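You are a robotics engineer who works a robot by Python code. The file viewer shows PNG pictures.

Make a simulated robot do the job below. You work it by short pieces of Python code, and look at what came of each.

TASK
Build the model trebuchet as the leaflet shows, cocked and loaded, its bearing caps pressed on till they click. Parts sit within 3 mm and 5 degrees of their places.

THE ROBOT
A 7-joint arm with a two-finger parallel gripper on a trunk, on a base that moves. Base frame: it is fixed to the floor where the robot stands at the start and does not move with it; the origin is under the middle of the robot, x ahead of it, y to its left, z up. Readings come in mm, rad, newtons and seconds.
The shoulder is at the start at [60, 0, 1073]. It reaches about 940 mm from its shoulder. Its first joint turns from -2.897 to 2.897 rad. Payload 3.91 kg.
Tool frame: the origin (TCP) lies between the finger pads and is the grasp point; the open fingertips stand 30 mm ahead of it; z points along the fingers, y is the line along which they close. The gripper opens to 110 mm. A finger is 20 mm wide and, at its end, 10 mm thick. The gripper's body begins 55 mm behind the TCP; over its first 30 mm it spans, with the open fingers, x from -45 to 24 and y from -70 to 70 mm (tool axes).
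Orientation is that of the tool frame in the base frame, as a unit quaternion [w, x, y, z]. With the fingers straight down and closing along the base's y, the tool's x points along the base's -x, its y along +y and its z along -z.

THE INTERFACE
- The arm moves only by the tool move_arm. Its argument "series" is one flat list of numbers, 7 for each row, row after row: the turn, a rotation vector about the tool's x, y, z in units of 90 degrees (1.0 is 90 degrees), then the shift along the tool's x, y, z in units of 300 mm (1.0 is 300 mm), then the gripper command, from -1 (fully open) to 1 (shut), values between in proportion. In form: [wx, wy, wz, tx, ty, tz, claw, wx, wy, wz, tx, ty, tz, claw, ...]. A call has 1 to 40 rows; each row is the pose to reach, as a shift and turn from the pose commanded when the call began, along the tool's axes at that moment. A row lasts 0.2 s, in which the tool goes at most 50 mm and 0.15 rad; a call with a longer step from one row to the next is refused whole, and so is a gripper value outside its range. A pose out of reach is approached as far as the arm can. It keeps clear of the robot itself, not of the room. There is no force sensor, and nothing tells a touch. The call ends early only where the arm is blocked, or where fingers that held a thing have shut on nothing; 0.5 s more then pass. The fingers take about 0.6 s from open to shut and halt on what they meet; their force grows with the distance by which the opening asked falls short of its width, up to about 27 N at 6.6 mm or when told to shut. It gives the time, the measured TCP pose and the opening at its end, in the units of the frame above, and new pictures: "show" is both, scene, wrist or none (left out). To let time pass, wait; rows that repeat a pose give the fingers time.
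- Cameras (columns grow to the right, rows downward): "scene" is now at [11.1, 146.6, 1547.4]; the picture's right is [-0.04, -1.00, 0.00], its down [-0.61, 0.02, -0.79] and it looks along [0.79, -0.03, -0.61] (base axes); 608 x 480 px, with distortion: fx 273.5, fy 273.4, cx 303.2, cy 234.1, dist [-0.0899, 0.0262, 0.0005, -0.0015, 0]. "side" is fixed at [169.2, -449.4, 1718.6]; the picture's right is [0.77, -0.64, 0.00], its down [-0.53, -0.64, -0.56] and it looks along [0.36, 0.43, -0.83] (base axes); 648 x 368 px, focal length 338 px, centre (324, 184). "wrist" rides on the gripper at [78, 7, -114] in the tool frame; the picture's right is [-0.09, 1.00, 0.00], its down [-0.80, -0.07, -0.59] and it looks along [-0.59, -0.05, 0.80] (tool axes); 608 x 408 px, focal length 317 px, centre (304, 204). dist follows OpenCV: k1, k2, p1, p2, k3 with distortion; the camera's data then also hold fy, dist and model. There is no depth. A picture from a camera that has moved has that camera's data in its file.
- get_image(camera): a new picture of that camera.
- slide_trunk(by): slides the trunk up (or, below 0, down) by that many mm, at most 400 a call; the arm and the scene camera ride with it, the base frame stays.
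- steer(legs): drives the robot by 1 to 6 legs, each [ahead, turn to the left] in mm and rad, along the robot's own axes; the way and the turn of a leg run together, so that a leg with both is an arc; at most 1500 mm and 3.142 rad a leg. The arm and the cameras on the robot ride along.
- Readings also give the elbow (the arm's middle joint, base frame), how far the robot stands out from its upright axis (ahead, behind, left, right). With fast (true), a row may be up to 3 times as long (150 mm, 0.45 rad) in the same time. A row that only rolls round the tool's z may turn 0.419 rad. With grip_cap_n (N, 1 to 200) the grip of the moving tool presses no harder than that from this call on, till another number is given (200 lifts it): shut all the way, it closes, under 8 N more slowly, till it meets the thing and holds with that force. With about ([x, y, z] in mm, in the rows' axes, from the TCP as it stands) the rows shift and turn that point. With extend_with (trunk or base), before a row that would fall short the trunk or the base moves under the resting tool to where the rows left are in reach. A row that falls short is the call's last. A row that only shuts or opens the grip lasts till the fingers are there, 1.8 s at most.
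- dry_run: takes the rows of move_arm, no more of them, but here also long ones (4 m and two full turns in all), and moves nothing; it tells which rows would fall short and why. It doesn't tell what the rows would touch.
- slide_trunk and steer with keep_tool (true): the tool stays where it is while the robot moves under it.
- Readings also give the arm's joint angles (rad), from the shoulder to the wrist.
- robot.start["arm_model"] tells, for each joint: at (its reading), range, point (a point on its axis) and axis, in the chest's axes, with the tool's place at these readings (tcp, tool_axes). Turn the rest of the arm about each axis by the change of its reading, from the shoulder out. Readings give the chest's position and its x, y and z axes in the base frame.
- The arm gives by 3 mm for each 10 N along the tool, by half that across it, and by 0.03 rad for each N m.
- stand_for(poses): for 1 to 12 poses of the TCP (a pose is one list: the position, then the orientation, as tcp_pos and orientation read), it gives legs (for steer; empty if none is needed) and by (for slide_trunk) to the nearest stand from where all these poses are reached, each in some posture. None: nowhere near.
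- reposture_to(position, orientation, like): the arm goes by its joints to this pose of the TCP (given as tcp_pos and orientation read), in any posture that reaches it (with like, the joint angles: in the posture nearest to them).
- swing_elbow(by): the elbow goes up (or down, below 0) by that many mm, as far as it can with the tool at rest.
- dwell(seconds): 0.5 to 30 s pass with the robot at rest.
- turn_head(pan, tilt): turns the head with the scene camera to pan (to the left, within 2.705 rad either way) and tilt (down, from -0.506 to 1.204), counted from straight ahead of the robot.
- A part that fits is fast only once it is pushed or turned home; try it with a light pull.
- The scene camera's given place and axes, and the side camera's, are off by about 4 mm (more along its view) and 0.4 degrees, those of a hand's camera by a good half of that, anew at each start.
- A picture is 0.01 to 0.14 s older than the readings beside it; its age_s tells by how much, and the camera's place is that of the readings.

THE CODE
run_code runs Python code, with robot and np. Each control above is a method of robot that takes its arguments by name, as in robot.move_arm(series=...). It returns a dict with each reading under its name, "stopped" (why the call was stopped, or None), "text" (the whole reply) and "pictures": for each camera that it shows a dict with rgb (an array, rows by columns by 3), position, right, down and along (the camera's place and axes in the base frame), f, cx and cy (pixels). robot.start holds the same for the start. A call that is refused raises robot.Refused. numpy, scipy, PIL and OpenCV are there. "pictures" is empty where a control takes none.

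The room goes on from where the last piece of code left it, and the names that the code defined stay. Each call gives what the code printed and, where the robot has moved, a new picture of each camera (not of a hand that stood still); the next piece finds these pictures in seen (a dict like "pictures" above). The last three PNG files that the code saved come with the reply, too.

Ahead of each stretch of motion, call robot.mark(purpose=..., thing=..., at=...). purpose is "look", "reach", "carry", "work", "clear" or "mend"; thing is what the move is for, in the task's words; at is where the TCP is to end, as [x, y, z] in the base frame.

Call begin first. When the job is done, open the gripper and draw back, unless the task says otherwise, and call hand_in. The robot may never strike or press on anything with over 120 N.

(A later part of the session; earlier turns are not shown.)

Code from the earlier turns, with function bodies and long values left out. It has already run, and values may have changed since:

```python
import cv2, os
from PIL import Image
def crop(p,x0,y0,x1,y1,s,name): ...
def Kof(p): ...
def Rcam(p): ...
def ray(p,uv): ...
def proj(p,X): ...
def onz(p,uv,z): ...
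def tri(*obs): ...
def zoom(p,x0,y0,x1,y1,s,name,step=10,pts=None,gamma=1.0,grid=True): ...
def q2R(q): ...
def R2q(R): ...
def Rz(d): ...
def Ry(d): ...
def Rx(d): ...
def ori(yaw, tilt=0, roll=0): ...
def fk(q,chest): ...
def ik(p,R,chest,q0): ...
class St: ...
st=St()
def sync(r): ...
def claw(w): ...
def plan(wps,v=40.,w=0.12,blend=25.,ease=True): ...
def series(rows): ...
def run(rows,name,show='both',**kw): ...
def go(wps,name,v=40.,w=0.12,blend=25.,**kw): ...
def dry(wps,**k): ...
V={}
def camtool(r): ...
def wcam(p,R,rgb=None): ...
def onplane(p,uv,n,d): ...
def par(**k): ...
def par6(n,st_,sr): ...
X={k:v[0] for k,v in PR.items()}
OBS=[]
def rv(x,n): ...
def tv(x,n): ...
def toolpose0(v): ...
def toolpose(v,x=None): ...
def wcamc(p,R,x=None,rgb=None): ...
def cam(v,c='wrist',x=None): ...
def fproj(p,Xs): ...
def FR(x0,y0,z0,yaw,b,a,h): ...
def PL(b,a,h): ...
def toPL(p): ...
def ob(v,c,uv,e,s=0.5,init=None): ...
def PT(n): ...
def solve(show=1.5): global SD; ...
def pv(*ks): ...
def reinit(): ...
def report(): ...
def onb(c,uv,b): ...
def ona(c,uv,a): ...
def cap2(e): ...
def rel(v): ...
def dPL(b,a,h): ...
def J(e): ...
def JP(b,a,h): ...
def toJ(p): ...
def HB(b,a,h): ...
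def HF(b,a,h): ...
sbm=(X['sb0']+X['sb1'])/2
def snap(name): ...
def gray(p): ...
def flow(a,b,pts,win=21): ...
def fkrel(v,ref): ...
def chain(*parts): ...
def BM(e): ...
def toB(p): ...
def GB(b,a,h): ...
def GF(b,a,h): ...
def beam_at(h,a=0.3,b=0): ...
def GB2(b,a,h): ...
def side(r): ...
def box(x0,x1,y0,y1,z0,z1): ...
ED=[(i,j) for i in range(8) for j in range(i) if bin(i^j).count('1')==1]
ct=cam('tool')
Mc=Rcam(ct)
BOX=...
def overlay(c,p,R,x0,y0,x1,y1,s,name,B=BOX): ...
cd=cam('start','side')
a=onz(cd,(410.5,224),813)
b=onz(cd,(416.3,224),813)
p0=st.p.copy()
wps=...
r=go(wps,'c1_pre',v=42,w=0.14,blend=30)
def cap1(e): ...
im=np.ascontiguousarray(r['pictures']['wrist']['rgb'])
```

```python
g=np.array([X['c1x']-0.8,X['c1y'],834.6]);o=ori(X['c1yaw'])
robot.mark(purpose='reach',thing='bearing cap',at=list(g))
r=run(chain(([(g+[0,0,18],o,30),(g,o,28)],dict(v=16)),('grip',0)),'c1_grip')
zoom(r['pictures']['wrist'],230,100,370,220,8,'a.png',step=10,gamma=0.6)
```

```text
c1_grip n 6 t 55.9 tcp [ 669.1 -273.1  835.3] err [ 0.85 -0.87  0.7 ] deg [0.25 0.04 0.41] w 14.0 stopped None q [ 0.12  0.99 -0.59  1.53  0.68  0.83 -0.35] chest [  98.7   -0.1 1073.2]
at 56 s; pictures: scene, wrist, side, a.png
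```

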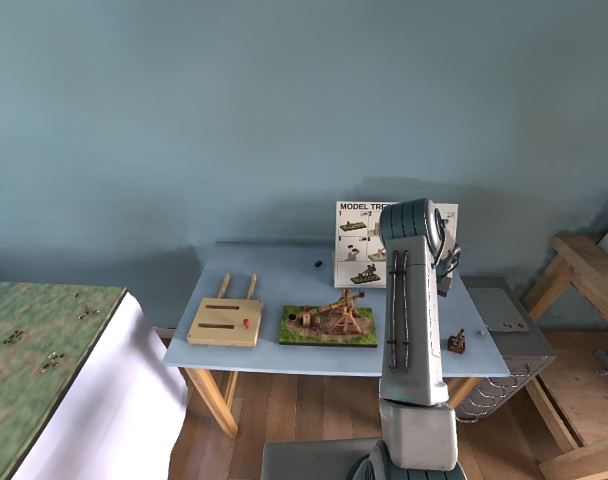

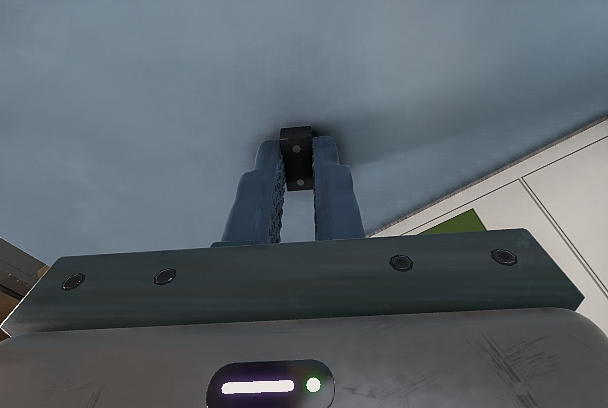

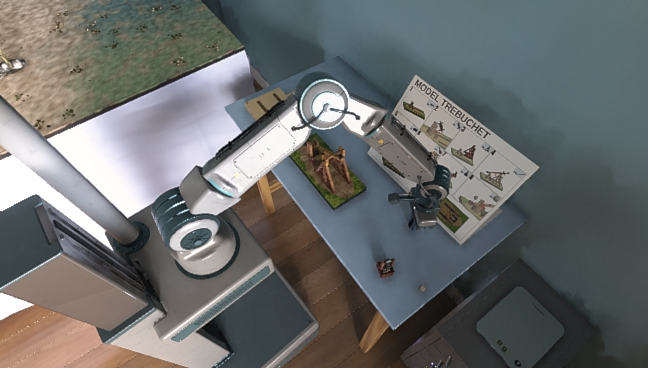

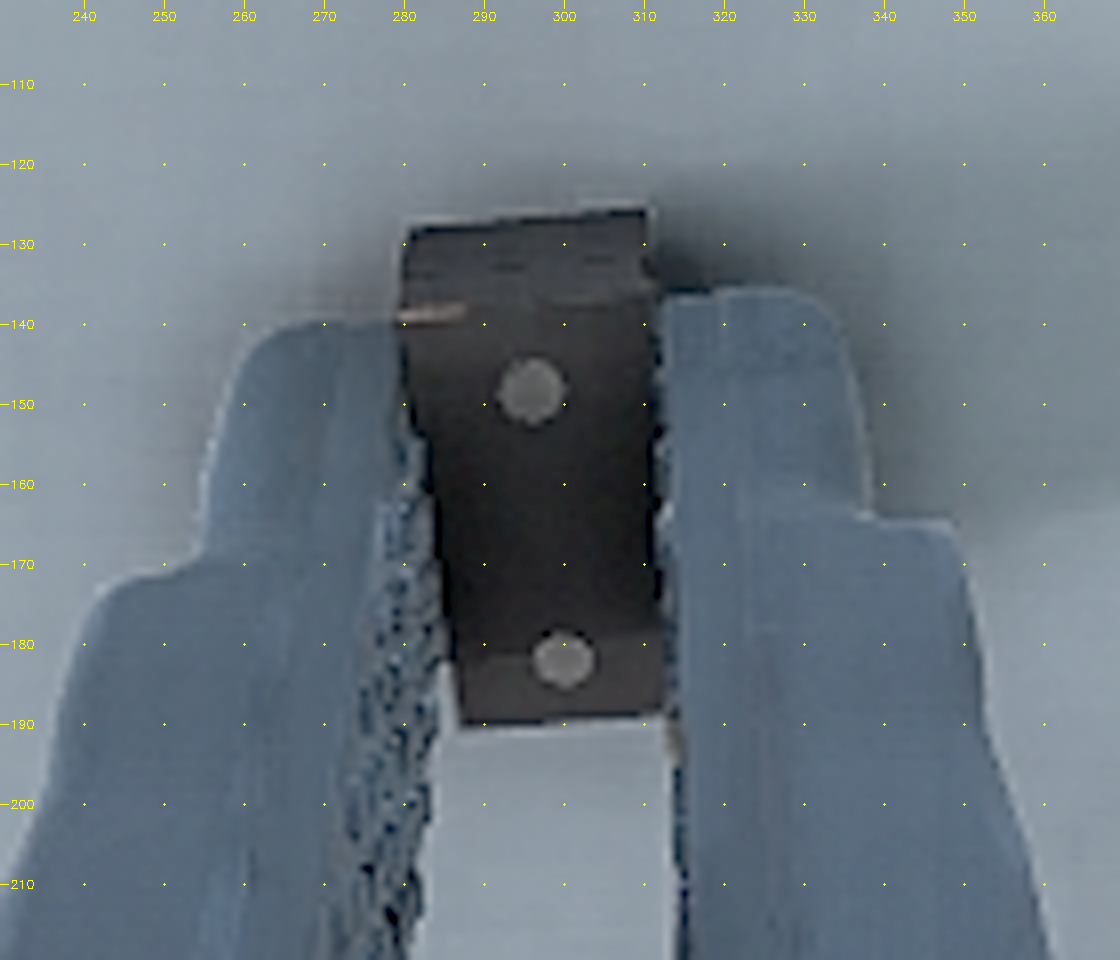

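```python
ct=cam('tool')
print(fkrel('c1_grip','c1_pre')[0],toolpose0('c1_grip')[0])
for z in (21,22):
    a=onplane(ct,(295.9,148.3),[0,0,1],z-.3);b=onplane(ct,(299.9,181.9),[0,0,1],z-.3);print(a,b,(a+b)/2)
    print('   ',onplane(ct,(280,128),[0,0,1],z+12.2),onplane(ct,(310.5,125.3),[0,0,1],z+12.2),onplane(ct,(300,189.8),[0,0,1],z))
C1=np.r_[((onplane(ct,(295.9,148.3),[0,0,1],21.5)+onplane(ct,(299.9,181.9),[0,0,1],21.5))/2)[:2],34.0]
oc=ori(-90+X['pyaw'])
def cap_at(h,b,a=0): return PL(b,a,h)-oc@C1
p0=st.p.copy();bF=-sbm+X['gFb']
wps=[(p0+[0,0,40],),(p0+[-15,25,120],ori(-45)),((590,-105,1024),ori(-78)),(cap_at(172,bF,-2),oc),(cap_at(144,bF),oc)]
dry(wps)
robot.mark(purpose='carry',thing='bearing cap',at=list(cap_at(117,bF)))
r=run(chain((wps,dict(v=40,w=0.135,blend=30)),([(cap_at(133,bF),)],dict(v=7))),'c1_over')
zoom(r['pictures']['wrist'],260,60,480,240,6,'a.png',step=10,gamma=0.7)
```

```text
[ 668.84 -271.28  834.36] [ 668.8  -272.39  834.77]
[ 8.83  0.03 20.7 ] [-9.25  0.16 20.7 ] [-0.21  0.1  20.7 ]
    [13.84 -7.35 33.2 ] [13.96  7.21 33.2 ] [-14.06  -0.24  21.  ]
[ 8.33 -0.04 21.7 ] [-9.88  0.09 21.7 ] [-0.78  0.02 21.7 ]
    [13.43 -7.47 34.2 ] [13.54  7.19 34.2 ] [-14.73  -0.32  22.  ]
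every row is in reach
c1_over n 16 t 59.4 tcp [559.9  12.7 984.4] err [-0.82 -0.19 -1.94] deg [ 0.08 -0.08  0.07] w 13.9 stopped None q [-0.95  0.53 -1.13  2.14  0.64  0.87  1.08] chest [  98.7    0.  1073.2]
at 59 s; pictures: scene, wrist, side, a.png
```

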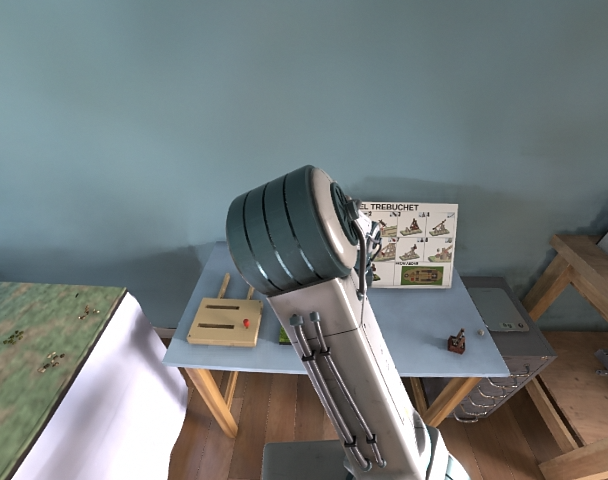

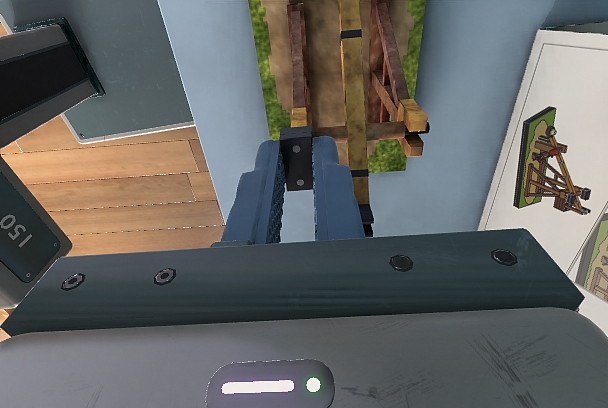

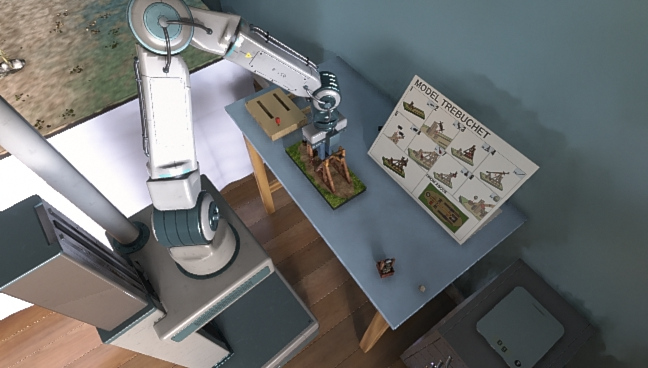

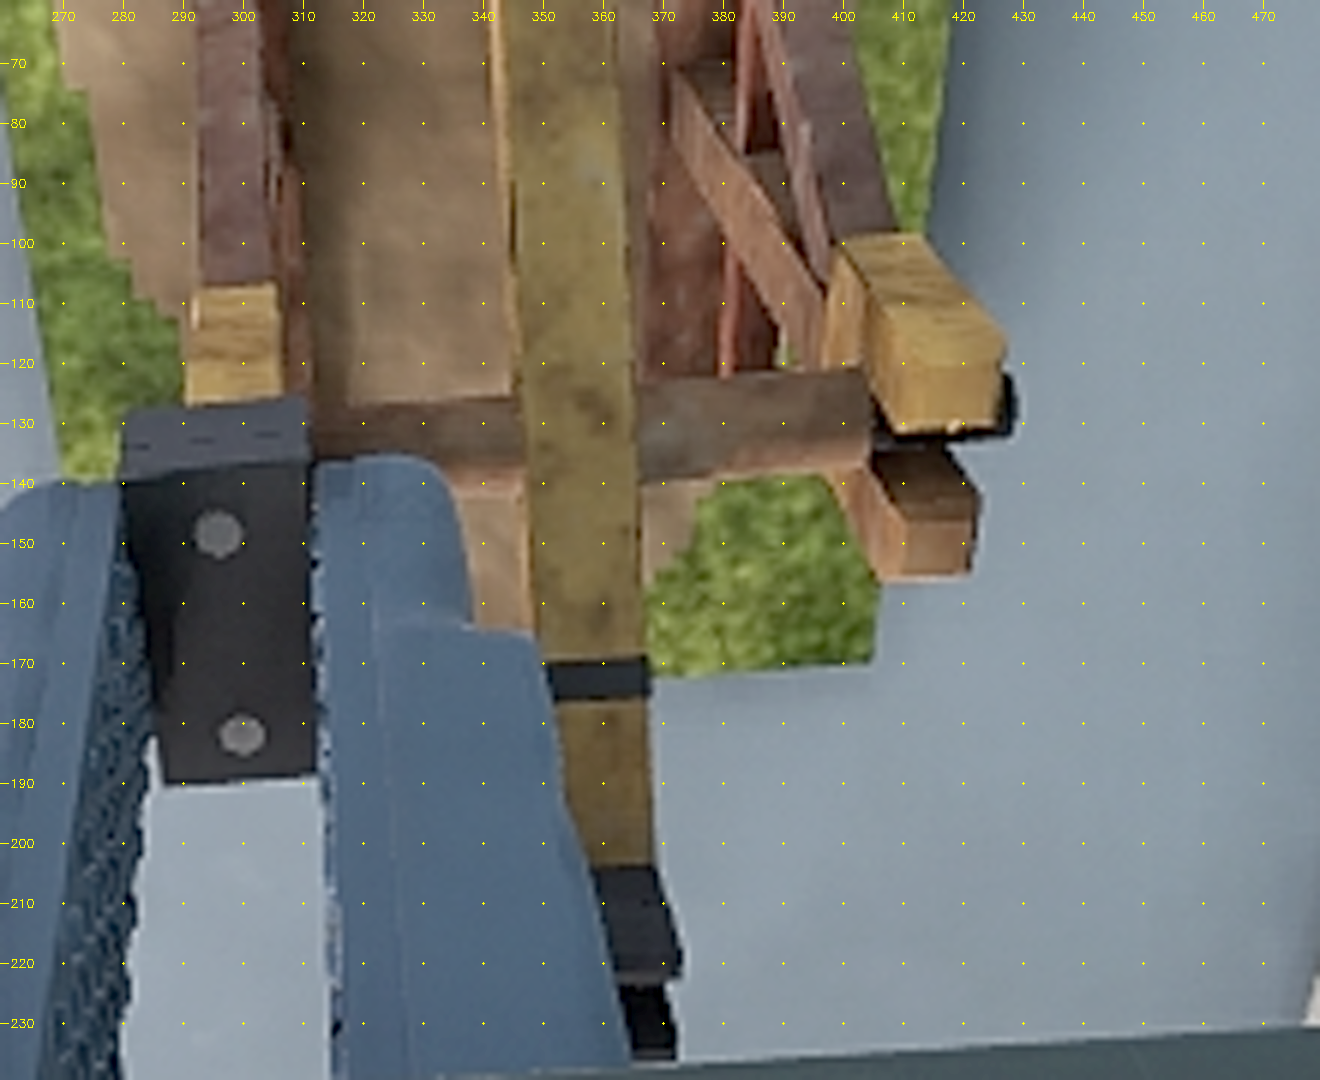

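```python
par(gBb3=(0,1),gBa3=(0,.5),gFb3=(0,1),gFa3=(0,.5))
def GBn(n,b,a,h): return GB(b,a,h).replace('gBb',f'gBb{n}').replace('gBa',f'gBa{n}')
def GFn(n,b,a,h): return GF(b,a,h).replace('gFb',f'gFb{n}').replace('gFa',f'gFa{n}')
for uv,e in [((291.2,107.4),GFn(3,'-ht','hl','hlow')),((305.5,106.4),GFn(3,'ht','hl','hlow')),((398.7,99.3),GBn(3,'-ht','hl','hlow')),((413.3,98.2),GBn(3,'ht','hl','hlow')),((413,121.3),GBn(3,'-ht2','hl2','ftop')),((425.7,120.3),GBn(3,'ht2','hl2','ftop')),((410.7,146.2),GBn(3,'-ht2','-hi_','ftop')),((422.3,145.5),GBn(3,'ht2','-hi_','ftop')),((409.5,156),GBn(3,'-ht2','-hl2','ftop')),((421,155.4),GBn(3,'ht2','-hl2','ftop')),((405,170.2),'[pw,aR,0]'),((537.5,29),'lBL')]: ob('c1_over','wrist',uv,e,0.5 if e!='lBL' else 1)
for uv,e in [((260,75),'[-pw,?,0]'),((270,138),'[-pw,?,0]'),((418.3,62),'[pw,?,0]')]: ob('c1_over','wrist',uv,e,init=0)
solve(2.5);pv('px py pz pyaw gtop gBb3 gBa3 gFb3 gFa3 fz wrist_t0 wrist_t1 wrist_t2');p,R=rel('c1_over')
ct=cam('tool');C1=np.r_[((onplane(ct,(295.9,148.3),[0,0,1],21.2)+onplane(ct,(299.9,181.9),[0,0,1],21.2))/2)[:2],33.7]
print(C1,'cap rim centre',toPL(p+R@C1),'head',-sbm+X['gFb3'],X['gFa3'],X['gtop'])
W=r['pictures']['wrist'];c=cam('c1_over')
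# rectified leaflet
o_=PT('lBL');eu=PT('lBR')-o_;eu/=np.linalg.norm(eu);ev=PT('lTL')-o_;ev-=eu*(ev@eu);ev/=np.linalg.norm(ev)
def rect(c,u0,u1,v0,v1,s,name):
    U,Vv=np.meshgrid(np.arange(u0,u1,1/s),np.arange(v1,v0,-1/s));uv=fproj(c,o_+U.reshape(-1,1)*eu+Vv.reshape(-1,1)*ev).reshape(*U.shape,2).astype(np.float32)
    Image.fromarray(cv2.remap(np.asarray(c['rgb']),uv[...,0],uv[...,1],cv2.INTER_CUBIC)).save(name)
rect(c,40,190,0,100,8,'a.png')
```

```text
res winch_pre wrist FR(c2x,c2y,pz-th+chh,c2yaw,cl,-cw_,0) [ 0.62 -1.19]
res jig1 wrist FR(bx,by,bz,byaw,-bw,bd2+bdw,-bh) [ 0.31 -1.8 ]
res fB_pre wrist FR(jx,jy,jz,jyaw,-(js0+js1)/2+fFb+(ht),fFa+(hl),hlow) [-0.22  1.4 ]
res c1_over wrist FR(px,py,pz,pyaw,(sb0+sb1)/2+gBb3+(-ht2),gBa3+(hl2),gtop-ftop+ftop) [ 1.12 -0.58]
cost 128.59855180017183 nobs 866
px=591.47±0.25; py=9.54±0.32; pz=819.79±0.98; pyaw=-4.55±0.08; gtop=124.30±0.79; gBb3=-0.92±0.40; gBa3=-0.0608±0.3406; gFb3=0.0766±0.3411; gFa3=0.26±0.35; fz=29.51±0.72; wrist_t0=2.96±0.22; wrist_t1=0.30±0.47; wrist_t2=5.24±1.02
c1_over true [560.18  13.06 985.63] minus cmd [-0.53  0.17 -0.7 ] rot [ 0.04 -0.08  0.16] plate [-31.47   1.03 165.85]
[-0.46  0.08 33.7 ] cap rim centre [-31.34   0.6  132.15] head -31.012749156213147 0.26060593602207566 124.30488029134015
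at 59 s; pictures: a.png
```

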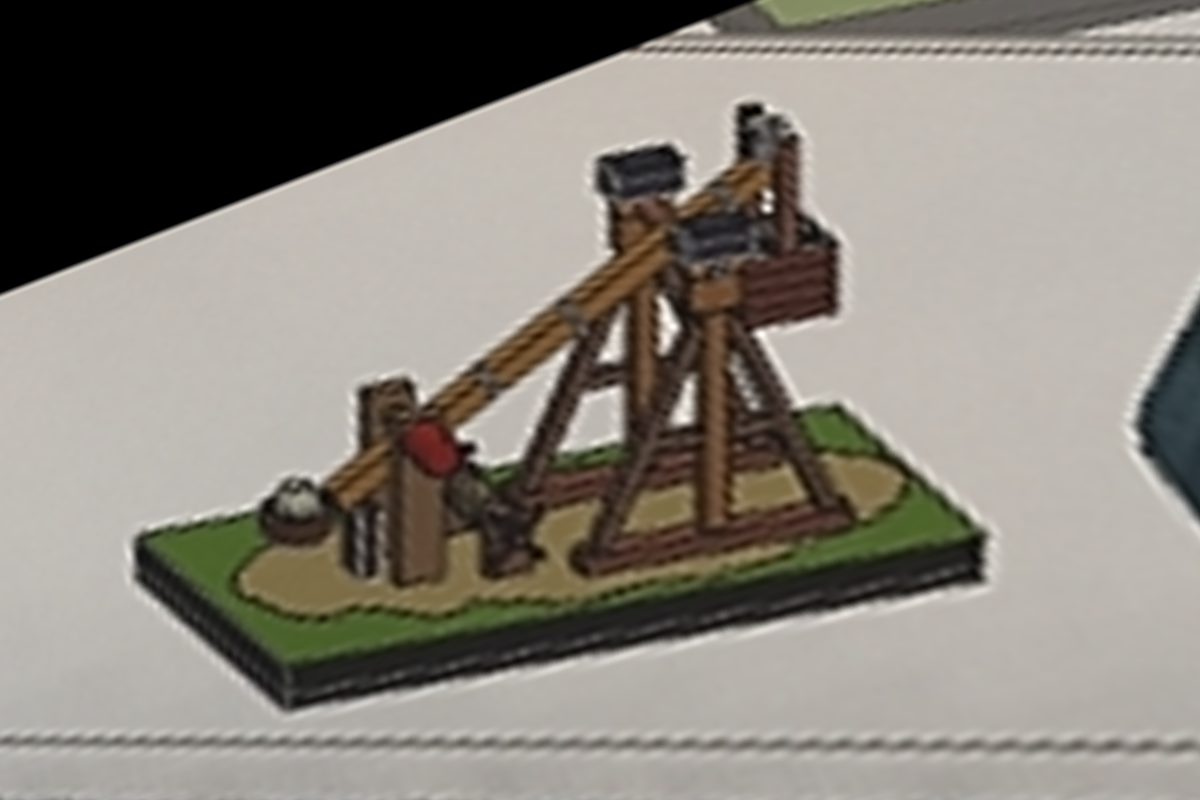

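```python
p0=st.p.copy()
robot.mark(purpose='work',thing='bearing cap',at=list(p0+dPL(.3,-.4,-16)))
r=go([(p0+dPL(.3,-.4,-4),),(p0+dPL(.3,-.4,-16.5),)],'c1_on',v=3.5,blend=1)
def capstate(v,ref,C):
    p,R=fkrel(v,ref);p2,R2=toolpose0(v);print(v,'rim fk',toPL(p+R@C),'rim read',toPL(p2+R2@C),'rim cmd',toPL(V[v]['cmd'][0]+V[v]['cmd'][1]@C))
capstate('c1_on','c1_over',C1)
print(flow(V['c1_over']['pictures']['wrist'],r['pictures']['wrist'],[(296,148),(300,182)],11))
zoom(r['pictures']['wrist'],260,60,480,240,6,'a.png',step=10,gamma=0.7)
```

```text
c1_on n 7 t 61.0 tcp [560.2  12.8 972.6] err [-0.78  0.33  2.76] deg [ 0.24 -0.09  0.07] w 13.9 stopped None q [-0.92  0.55 -1.09  2.15  0.68  0.84  1.05] chest [  99.3    0.8 1074.2]
c1_on rim fk [-29.99   0.53 117.81] rim read [-30.97   0.29 119.19] rim cmd [-30.54   0.04 116.35]
[[-0.02  0.03]
 [-0.06 -0.01]]
at 61 s; pictures: scene, wrist, side, a.png
```

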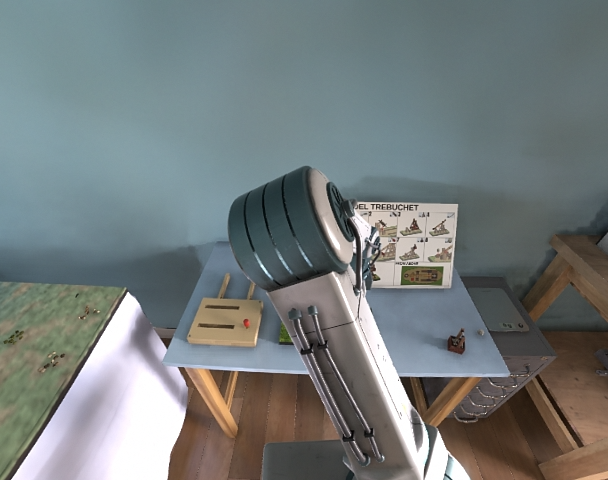

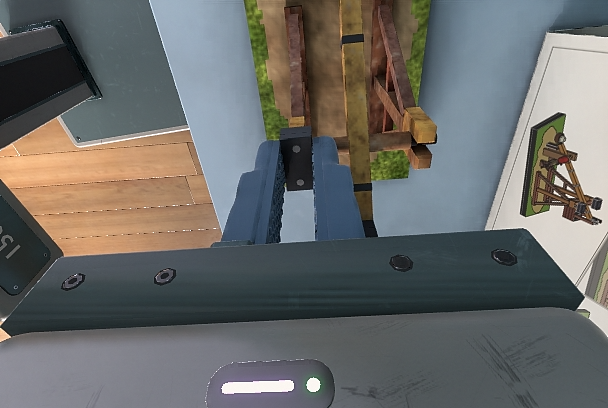

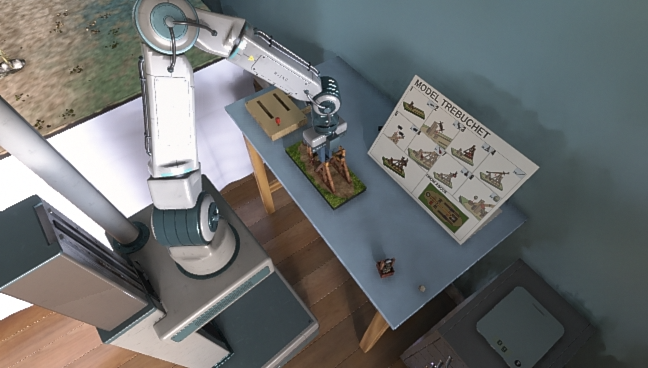

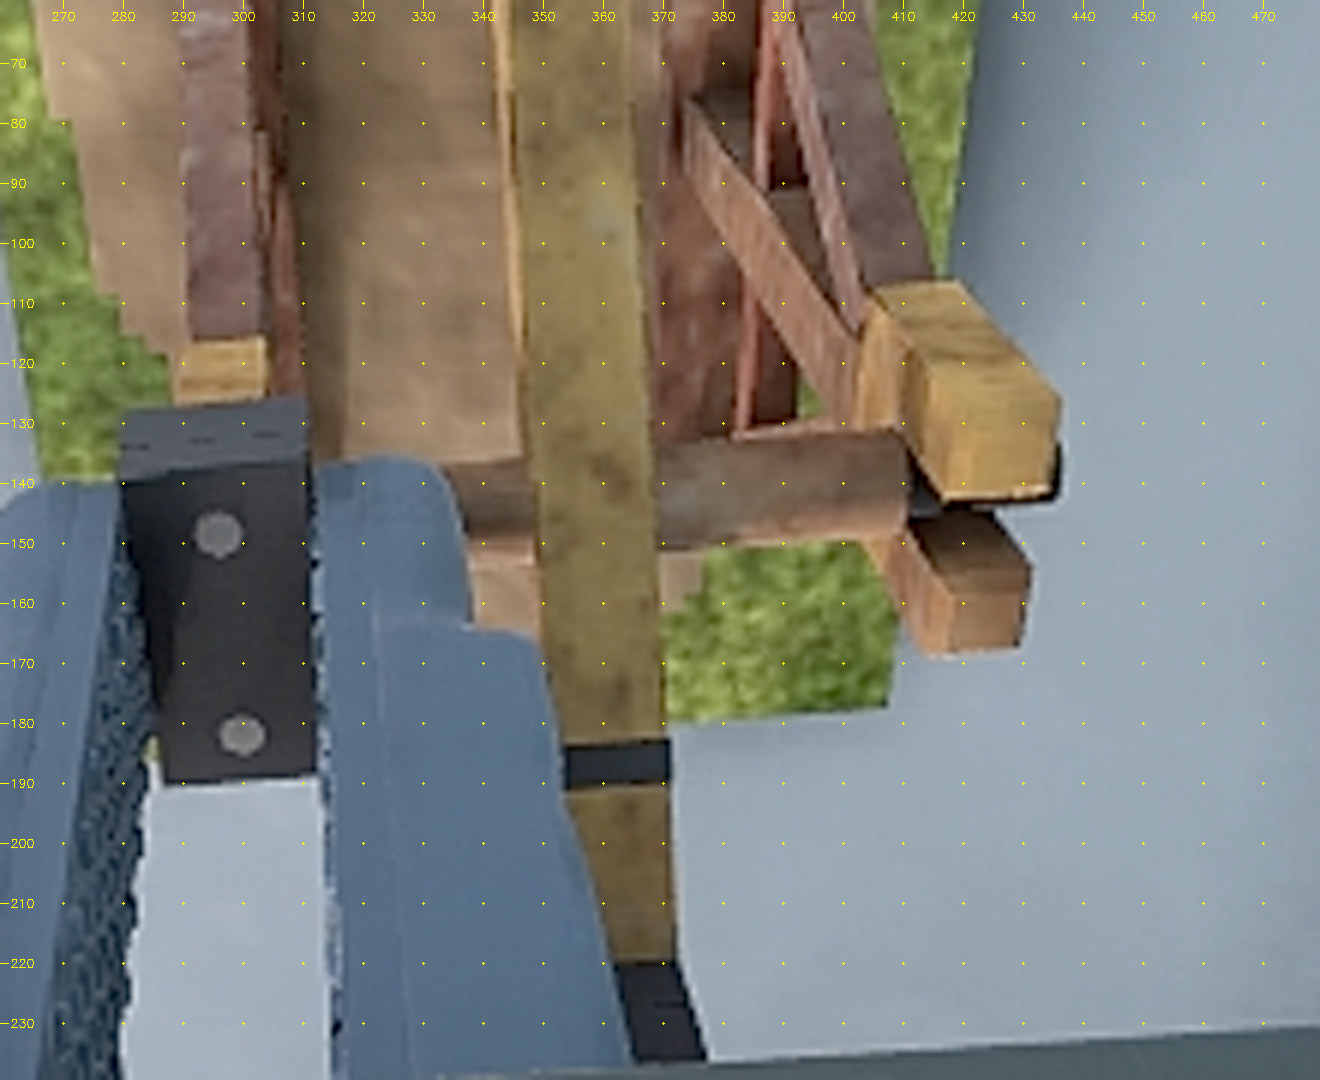

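```python
p0=st.p.copy()
robot.mark(purpose='work',thing='bearing cap',at=list(p0))
r=go([(p0+dPL(-1.5,0,-6.5),)],'c1_press',v=2.5)
capstate('c1_press','c1_over',C1)
pts=[(296,148),(300,182),(303,116),(289,117),(418,107),(422,166),(407,177),(362,186),(350,39),(550,33)]
print(flow(V['c1_on']['pictures']['wrist'],r['pictures']['wrist'],pts,9).T)
zoom(r['pictures']['wrist'],260,60,480,240,6,'a.png',step=10,gamma=0.7)
```

```text
c1_press n 5 t 62.1 tcp [559.5  12.3 972.2] err [ 0.01 -0.29  8.86] deg [ 0.3  -0.5  -0.09] w 13.9 stopped None q [-0.92  0.55 -1.09  2.15  0.68  0.83  1.05] chest [  99.1   -0.1 1073.5]
c1_press rim fk [-29.82  -0.12 117.43] rim read [-31.23   0.24 118.83] rim cmd [-32.04   0.04 109.85]
[[ 0.08 -0.    0.08  0.14  0.38  0.47  0.49 -1.98  5.55 -0.03]
 [ 0.08  0.03  0.17  0.01 -0.25 -0.42 -0.14 -0.3  -0.93 -0.14]]
at 62 s; pictures: scene, wrist, side, a.png
```

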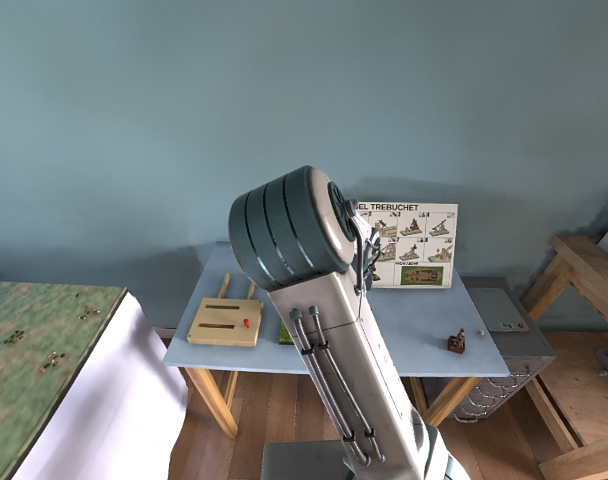

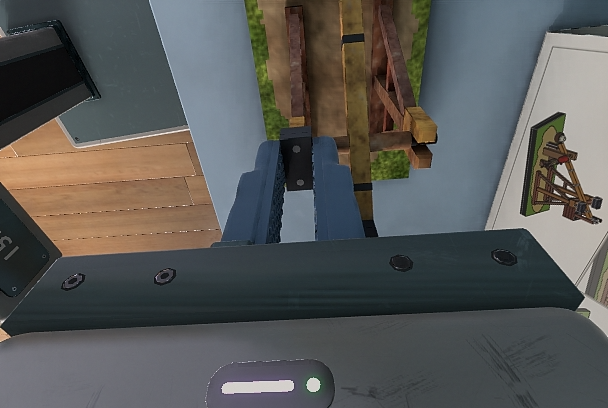

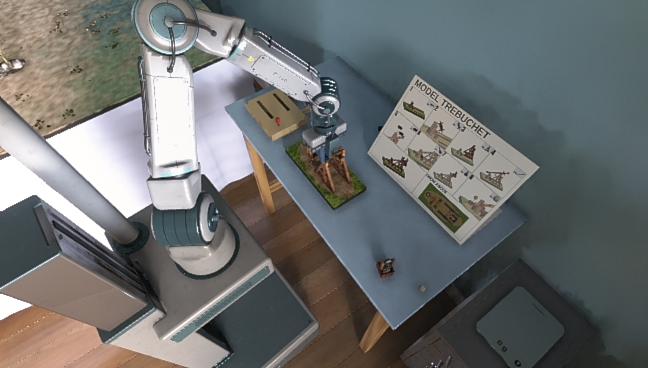

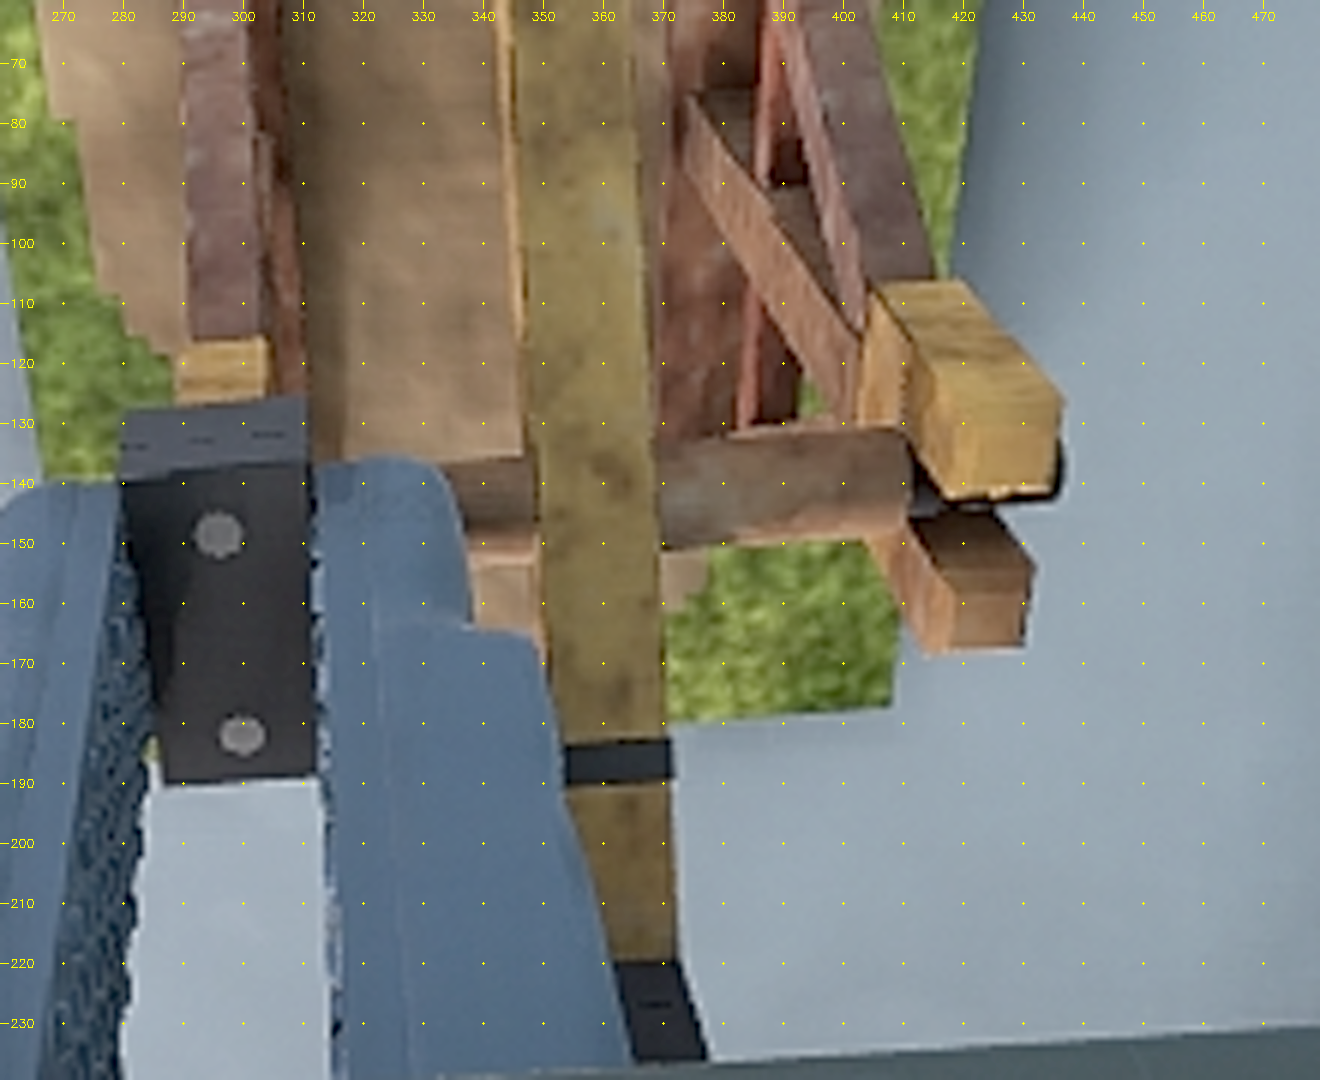

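```python
p0=st.p.copy()
robot.mark(purpose='work',thing='bearing cap',at=list(p0+dPL(1.3,0,12)))
r=go([(p0+dPL(1.3,0,12),)],'c1_pull',v=4)
capstate('c1_pull','c1_over',C1)
pts=[(296,148),(300,182),(303,116),(289,117),(418,107),(422,166),(407,177),(370,183),(550,33),(270,78)]
print(flow(V['c1_on']['pictures']['wrist'],r['pictures']['wrist'],pts,9).T)
zoom(r['pictures']['wrist'],260,60,480,240,6,'a.png',step=10,gamma=0.7)
```

```text
c1_pull n 5 t 63.4 tcp [560.2  12.9 975.4] err [-0.58  0.42  0.06] deg [0.08 0.08 0.07] w 13.9 stopped None q [-0.93  0.55 -1.11  2.15  0.68  0.85  1.05] chest [  99.7    0.  1073.1]
c1_pull rim fk [-30.26  -0.29 121.35] rim read [-30.87   0.26 121.71] rim cmd [-30.74   0.04 121.85]
[[ 0.09 -0.04  0.16  0.23 -0.48 -0.32 -0.49  0.95 -1.24  0.44]
 [ 0.08  0.07  0.2  -0.61 -1.23 -2.4  -1.52 -1.16 -0.49 -1.31]]
at 64 s; pictures: scene, wrist, side, a.png
```

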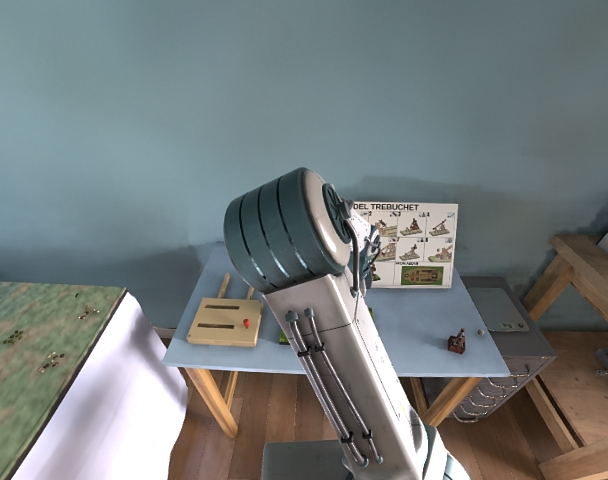

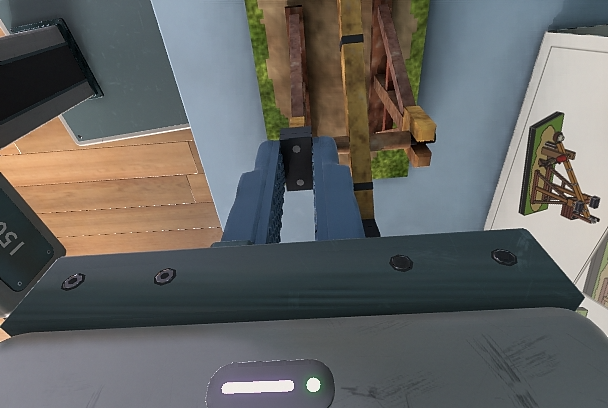

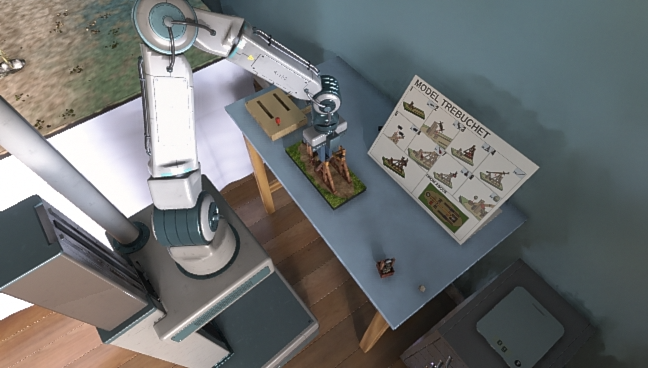

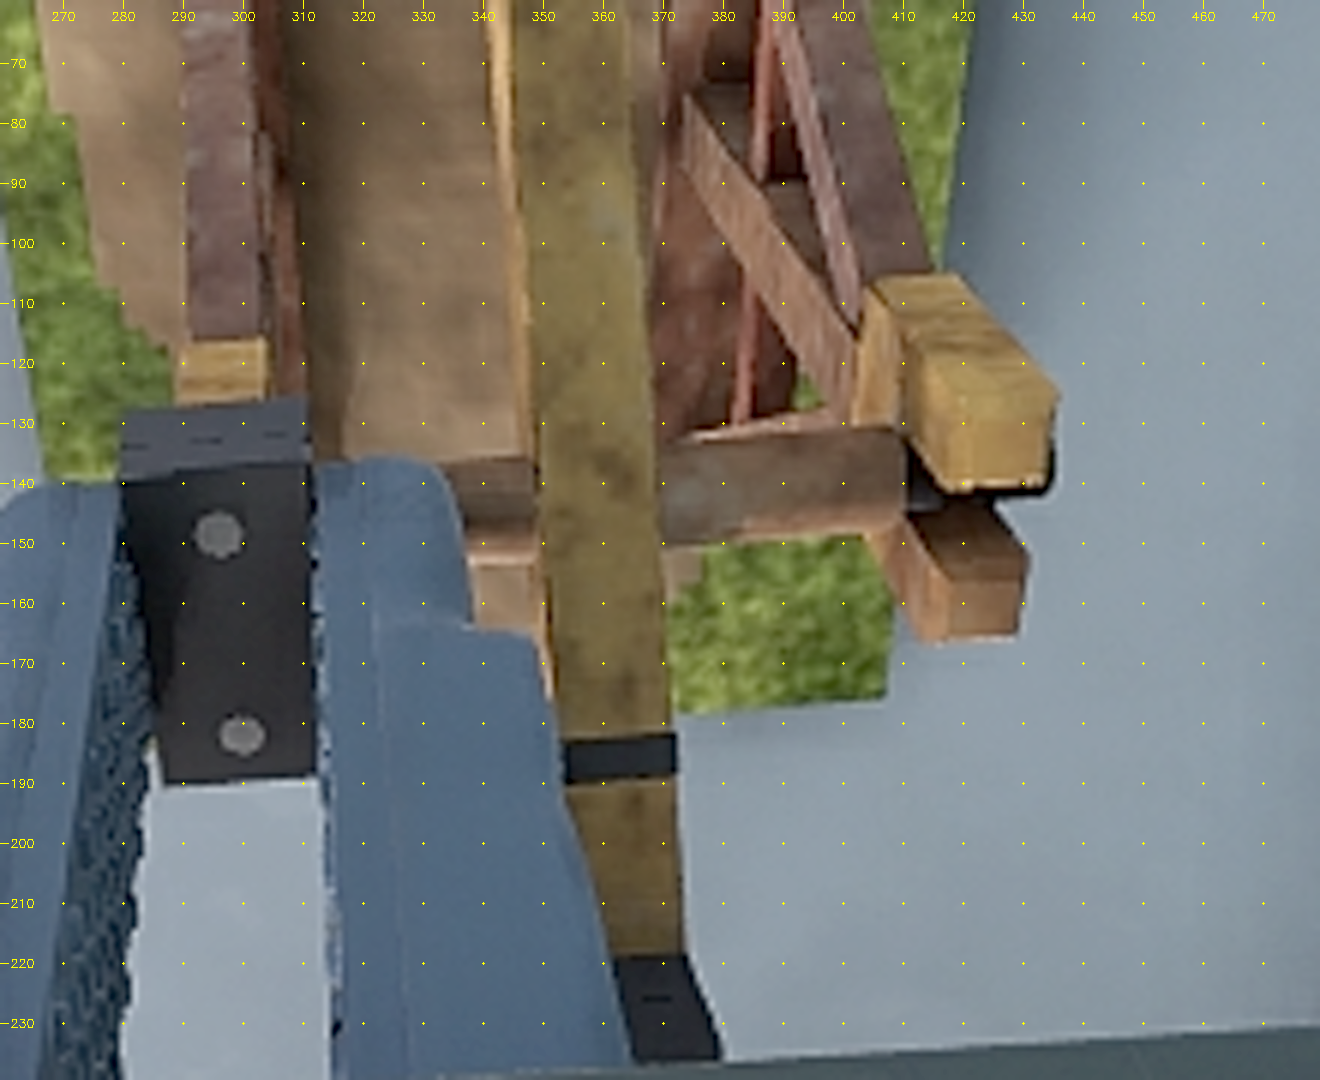

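```python
p0=st.p.copy()
robot.mark(purpose='work',thing='bearing cap',at=list(p0+[0,0,-4]))
r=run(chain(([(p0+[0,0,-4],)],dict(v=4)),('grip',24)),'c1_rel',show='wrist')
zoom(r['pictures']['wrist'],250,0,450,240,5,'a.png',step=10,gamma=0.7)
c2=np.array([X['c2x'],X['c2y'],X['pz']-X['th']]);print(c2,X['c2yaw'],o_,eu,PT('lTL'))
BOX['cam']=ct['position']+box(-16,16,-16,16,-30,0)@Mc
BOX['body']=box(-45,24,-66,66,-85,-55)
BOX['wrist']=box(-60,60,-60,60,-260,-150)
def c2pose(t,h=6.0):
    R=ori(X['c2yaw'],t);s,c=np.sin(np.radians(t)),np.cos(np.radians(t))
    low=c2+[0,0,3.2]+Rz(X['c2yaw'])@[-3.0,0,0]   # lowest fingertip corner
    return low-R@[10,0,29.7],R
for t in (0,20,25,30,35,40):
    p,R=c2pose(t);print(t,p,{k:(round(float((-(p+b@R.T-o_)@eu).min()),1),round(float((p+b@R.T)[:,2].min()-801))) for k,b in BOX.items()},ik(p,R,np.array([99,0,1073.]),st.r['joint angles']))
```

```text
c1_rel n 4 t 64.6 tcp [560.3  12.9 972. ] err [-0.48  0.42  0.66] deg [ 0.16 -0.01  0.23] w 23.9 stopped None q [-0.92  0.56 -1.1   2.15  0.69  0.84  1.04] chest [  99.7    0.  1073.2]
[874.48  63.23 801.34] -46.874924022661226 [755.8   16.98 803.65] [-0.06 -1.    0.  ] [ 904.16    5.58 1066.43]
0 [879.27  58.12 834.24] {'body': (-30.4, 88), 'grey': (-32.0, 118), 'cam': (85.8, 134), 'wrist': (-36.9, 183)} (array([-0.26,  1.43, -0.78,  0.54,  0.8 ,  1.32,  0.7 ]), np.float64(0.003930775225223259))
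20 [871.91  65.98 835.87] {'body': (-8.2, 78), 'grey': (-2.8, 105), 'cam': (118.8, 99), 'wrist': (8.4, 155)} (array([-0.52,  1.31, -0.84,  1.  ,  0.65,  0.88,  0.72]), np.float64(0.0011077053244652063))
25 [870.05  67.97 835.68] {'body': (-2.3, 74), 'grey': (4.8, 100), 'cam': (125.9, 89), 'wrist': (19.9, 145)} (array([-0.58,  1.3 , -0.86,  1.07,  0.61,  0.79,  0.77]), np.float64(0.0009323088367290269))
30 [868.2   69.94 835.26] {'body': (3.7, 70), 'grey': (12.4, 94), 'cam': (132.4, 77), 'wrist': (31.4, 134)} (array([-0.64,  1.32, -0.9 ,  1.12,  0.58,  0.71,  0.82]), np.float64(0.0008047041123058218))
35 [866.39  71.88 834.61] {'body': (9.7, 65), 'grey': (20.0, 87), 'cam': (138.2, 65), 'wrist': (42.7, 122)} (array([-0.69,  1.34, -0.94,  1.17,  0.56,  0.64,  0.87]), np.float64(0.0007143904452108099))
40 [864.62  73.76 833.72] {'body': (15.7, 59), 'grey': (27.4, 80), 'cam': (143.5, 53), 'wrist': (53.8, 109)} (array([-0.75,  1.37, -0.99,  1.21,  0.53,  0.58,  0.94]), np.float64(0.0006573324781415715))
at 65 s; pictures: scene, wrist, side, a.png
```

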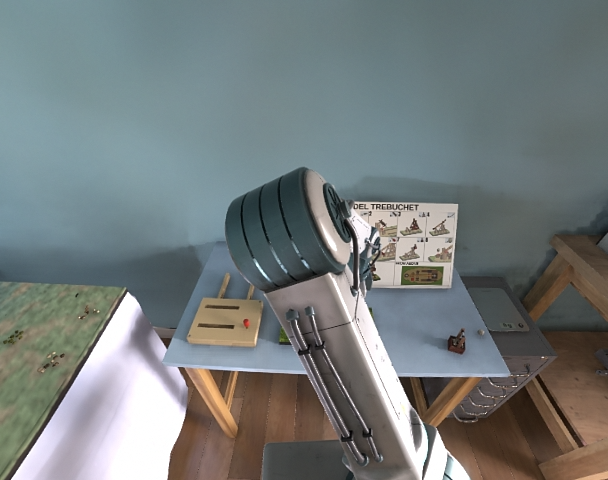

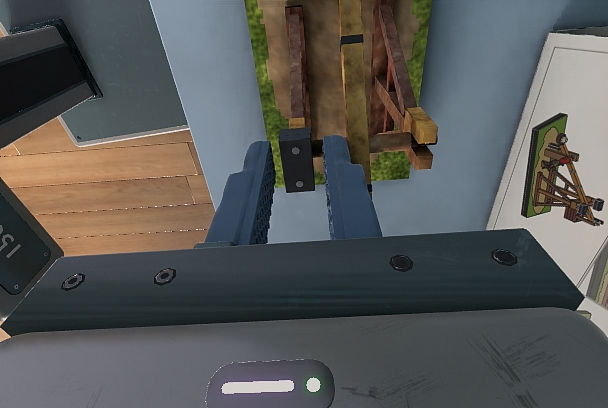

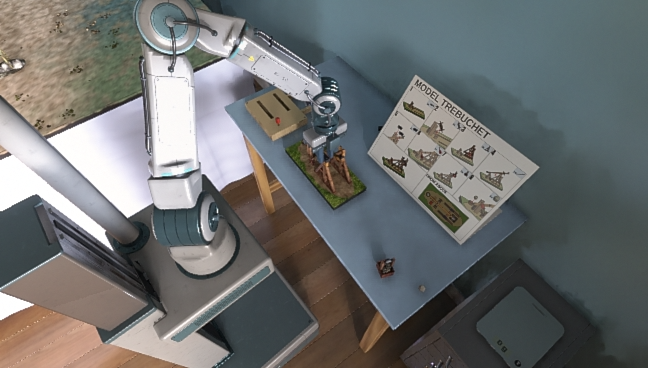

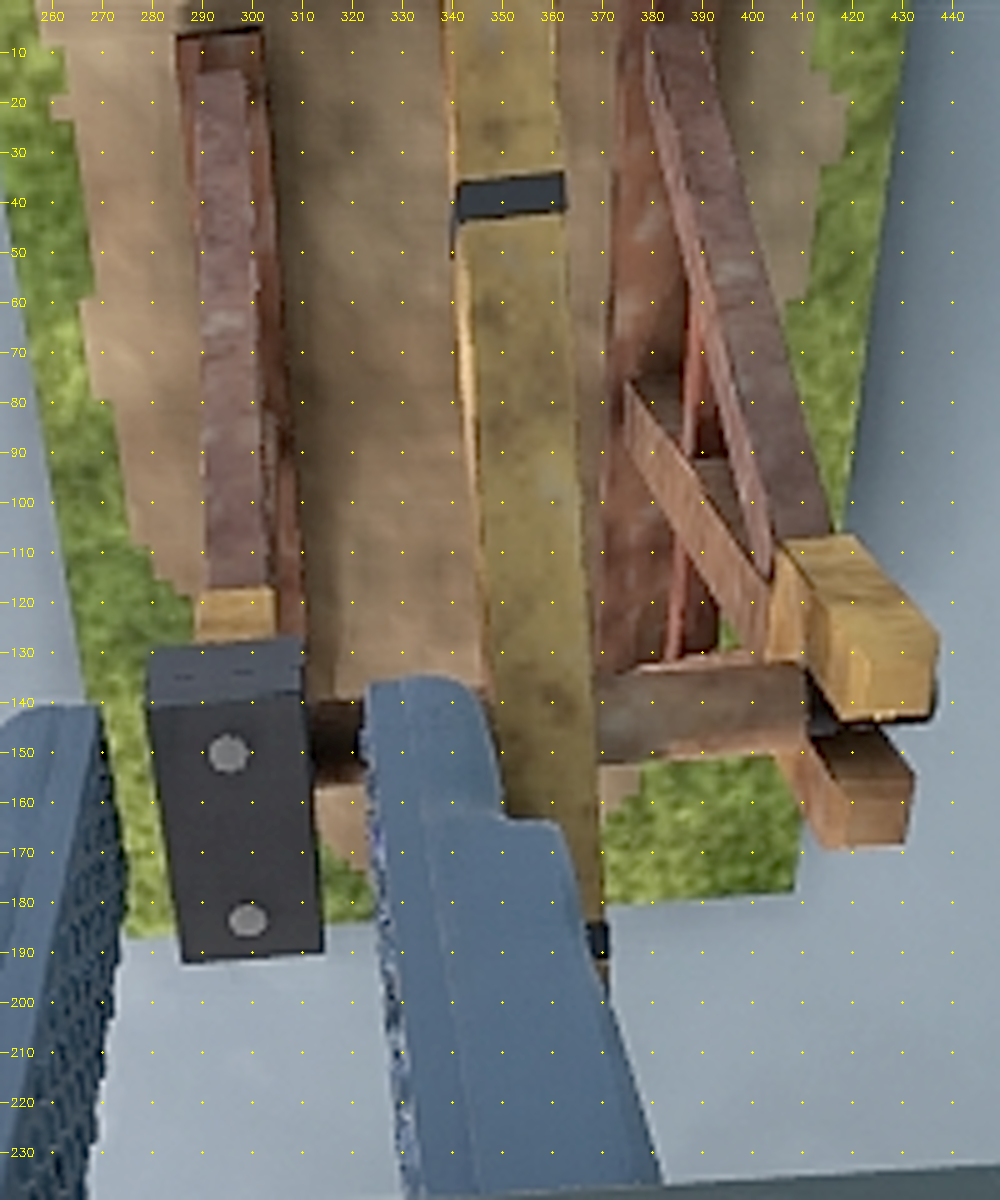

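```python
g,o=c2pose(33);p0=st.p.copy()
pre=g-o[:,2]*32
wps=[(p0+[0,0,52],None,26),((690,75,1012),ori(-68,20),32),(g-o[:,2]*85,o,32),(pre,o,32)]
def leafclear(rows):
    m=1e9;nl=np.cross(eu,ev);nl*=-np.sign(nl[0])
    for p,R,w in rows:
        for k,b in BOX.items():
            P_=p+b@R.T-o_;m=min(m,np.maximum(-P_@eu,P_@nl).min())
    return m
rows=plan(wps,v=40,w=0.13,blend=30);print(leafclear(rows));dry(wps)
robot.mark(purpose='reach',thing='second bearing cap',at=list(g))
r=run(rows,'c2_pre')
zoom(r['pictures']['wrist'],230,80,370,200,8,'a.png',step=10,gamma=0.6,pts=fproj(cam('c2_pre'),[eval(cap2(e).replace('c2z','pz-th+chh'),globals(),X) for e in ['crv,0,0.3','-crv,0,0.3','-cl,cw_,-chh','-cl,-cw_,-chh']]))
```

```text
19.154976194250654
every row is in reach
c2_pre n 14 t 67.9 tcp [854.6  85.6 862. ] err [-0.59  1.77  0.27] deg [ 0.23  0.22 -0.06] w 32.5 stopped None q [-0.7   1.24 -0.89  1.22  0.48  0.67  0.89] chest [  99.4    0.5 1072.8]
at 68 s; pictures: scene, wrist, side, a.png
```

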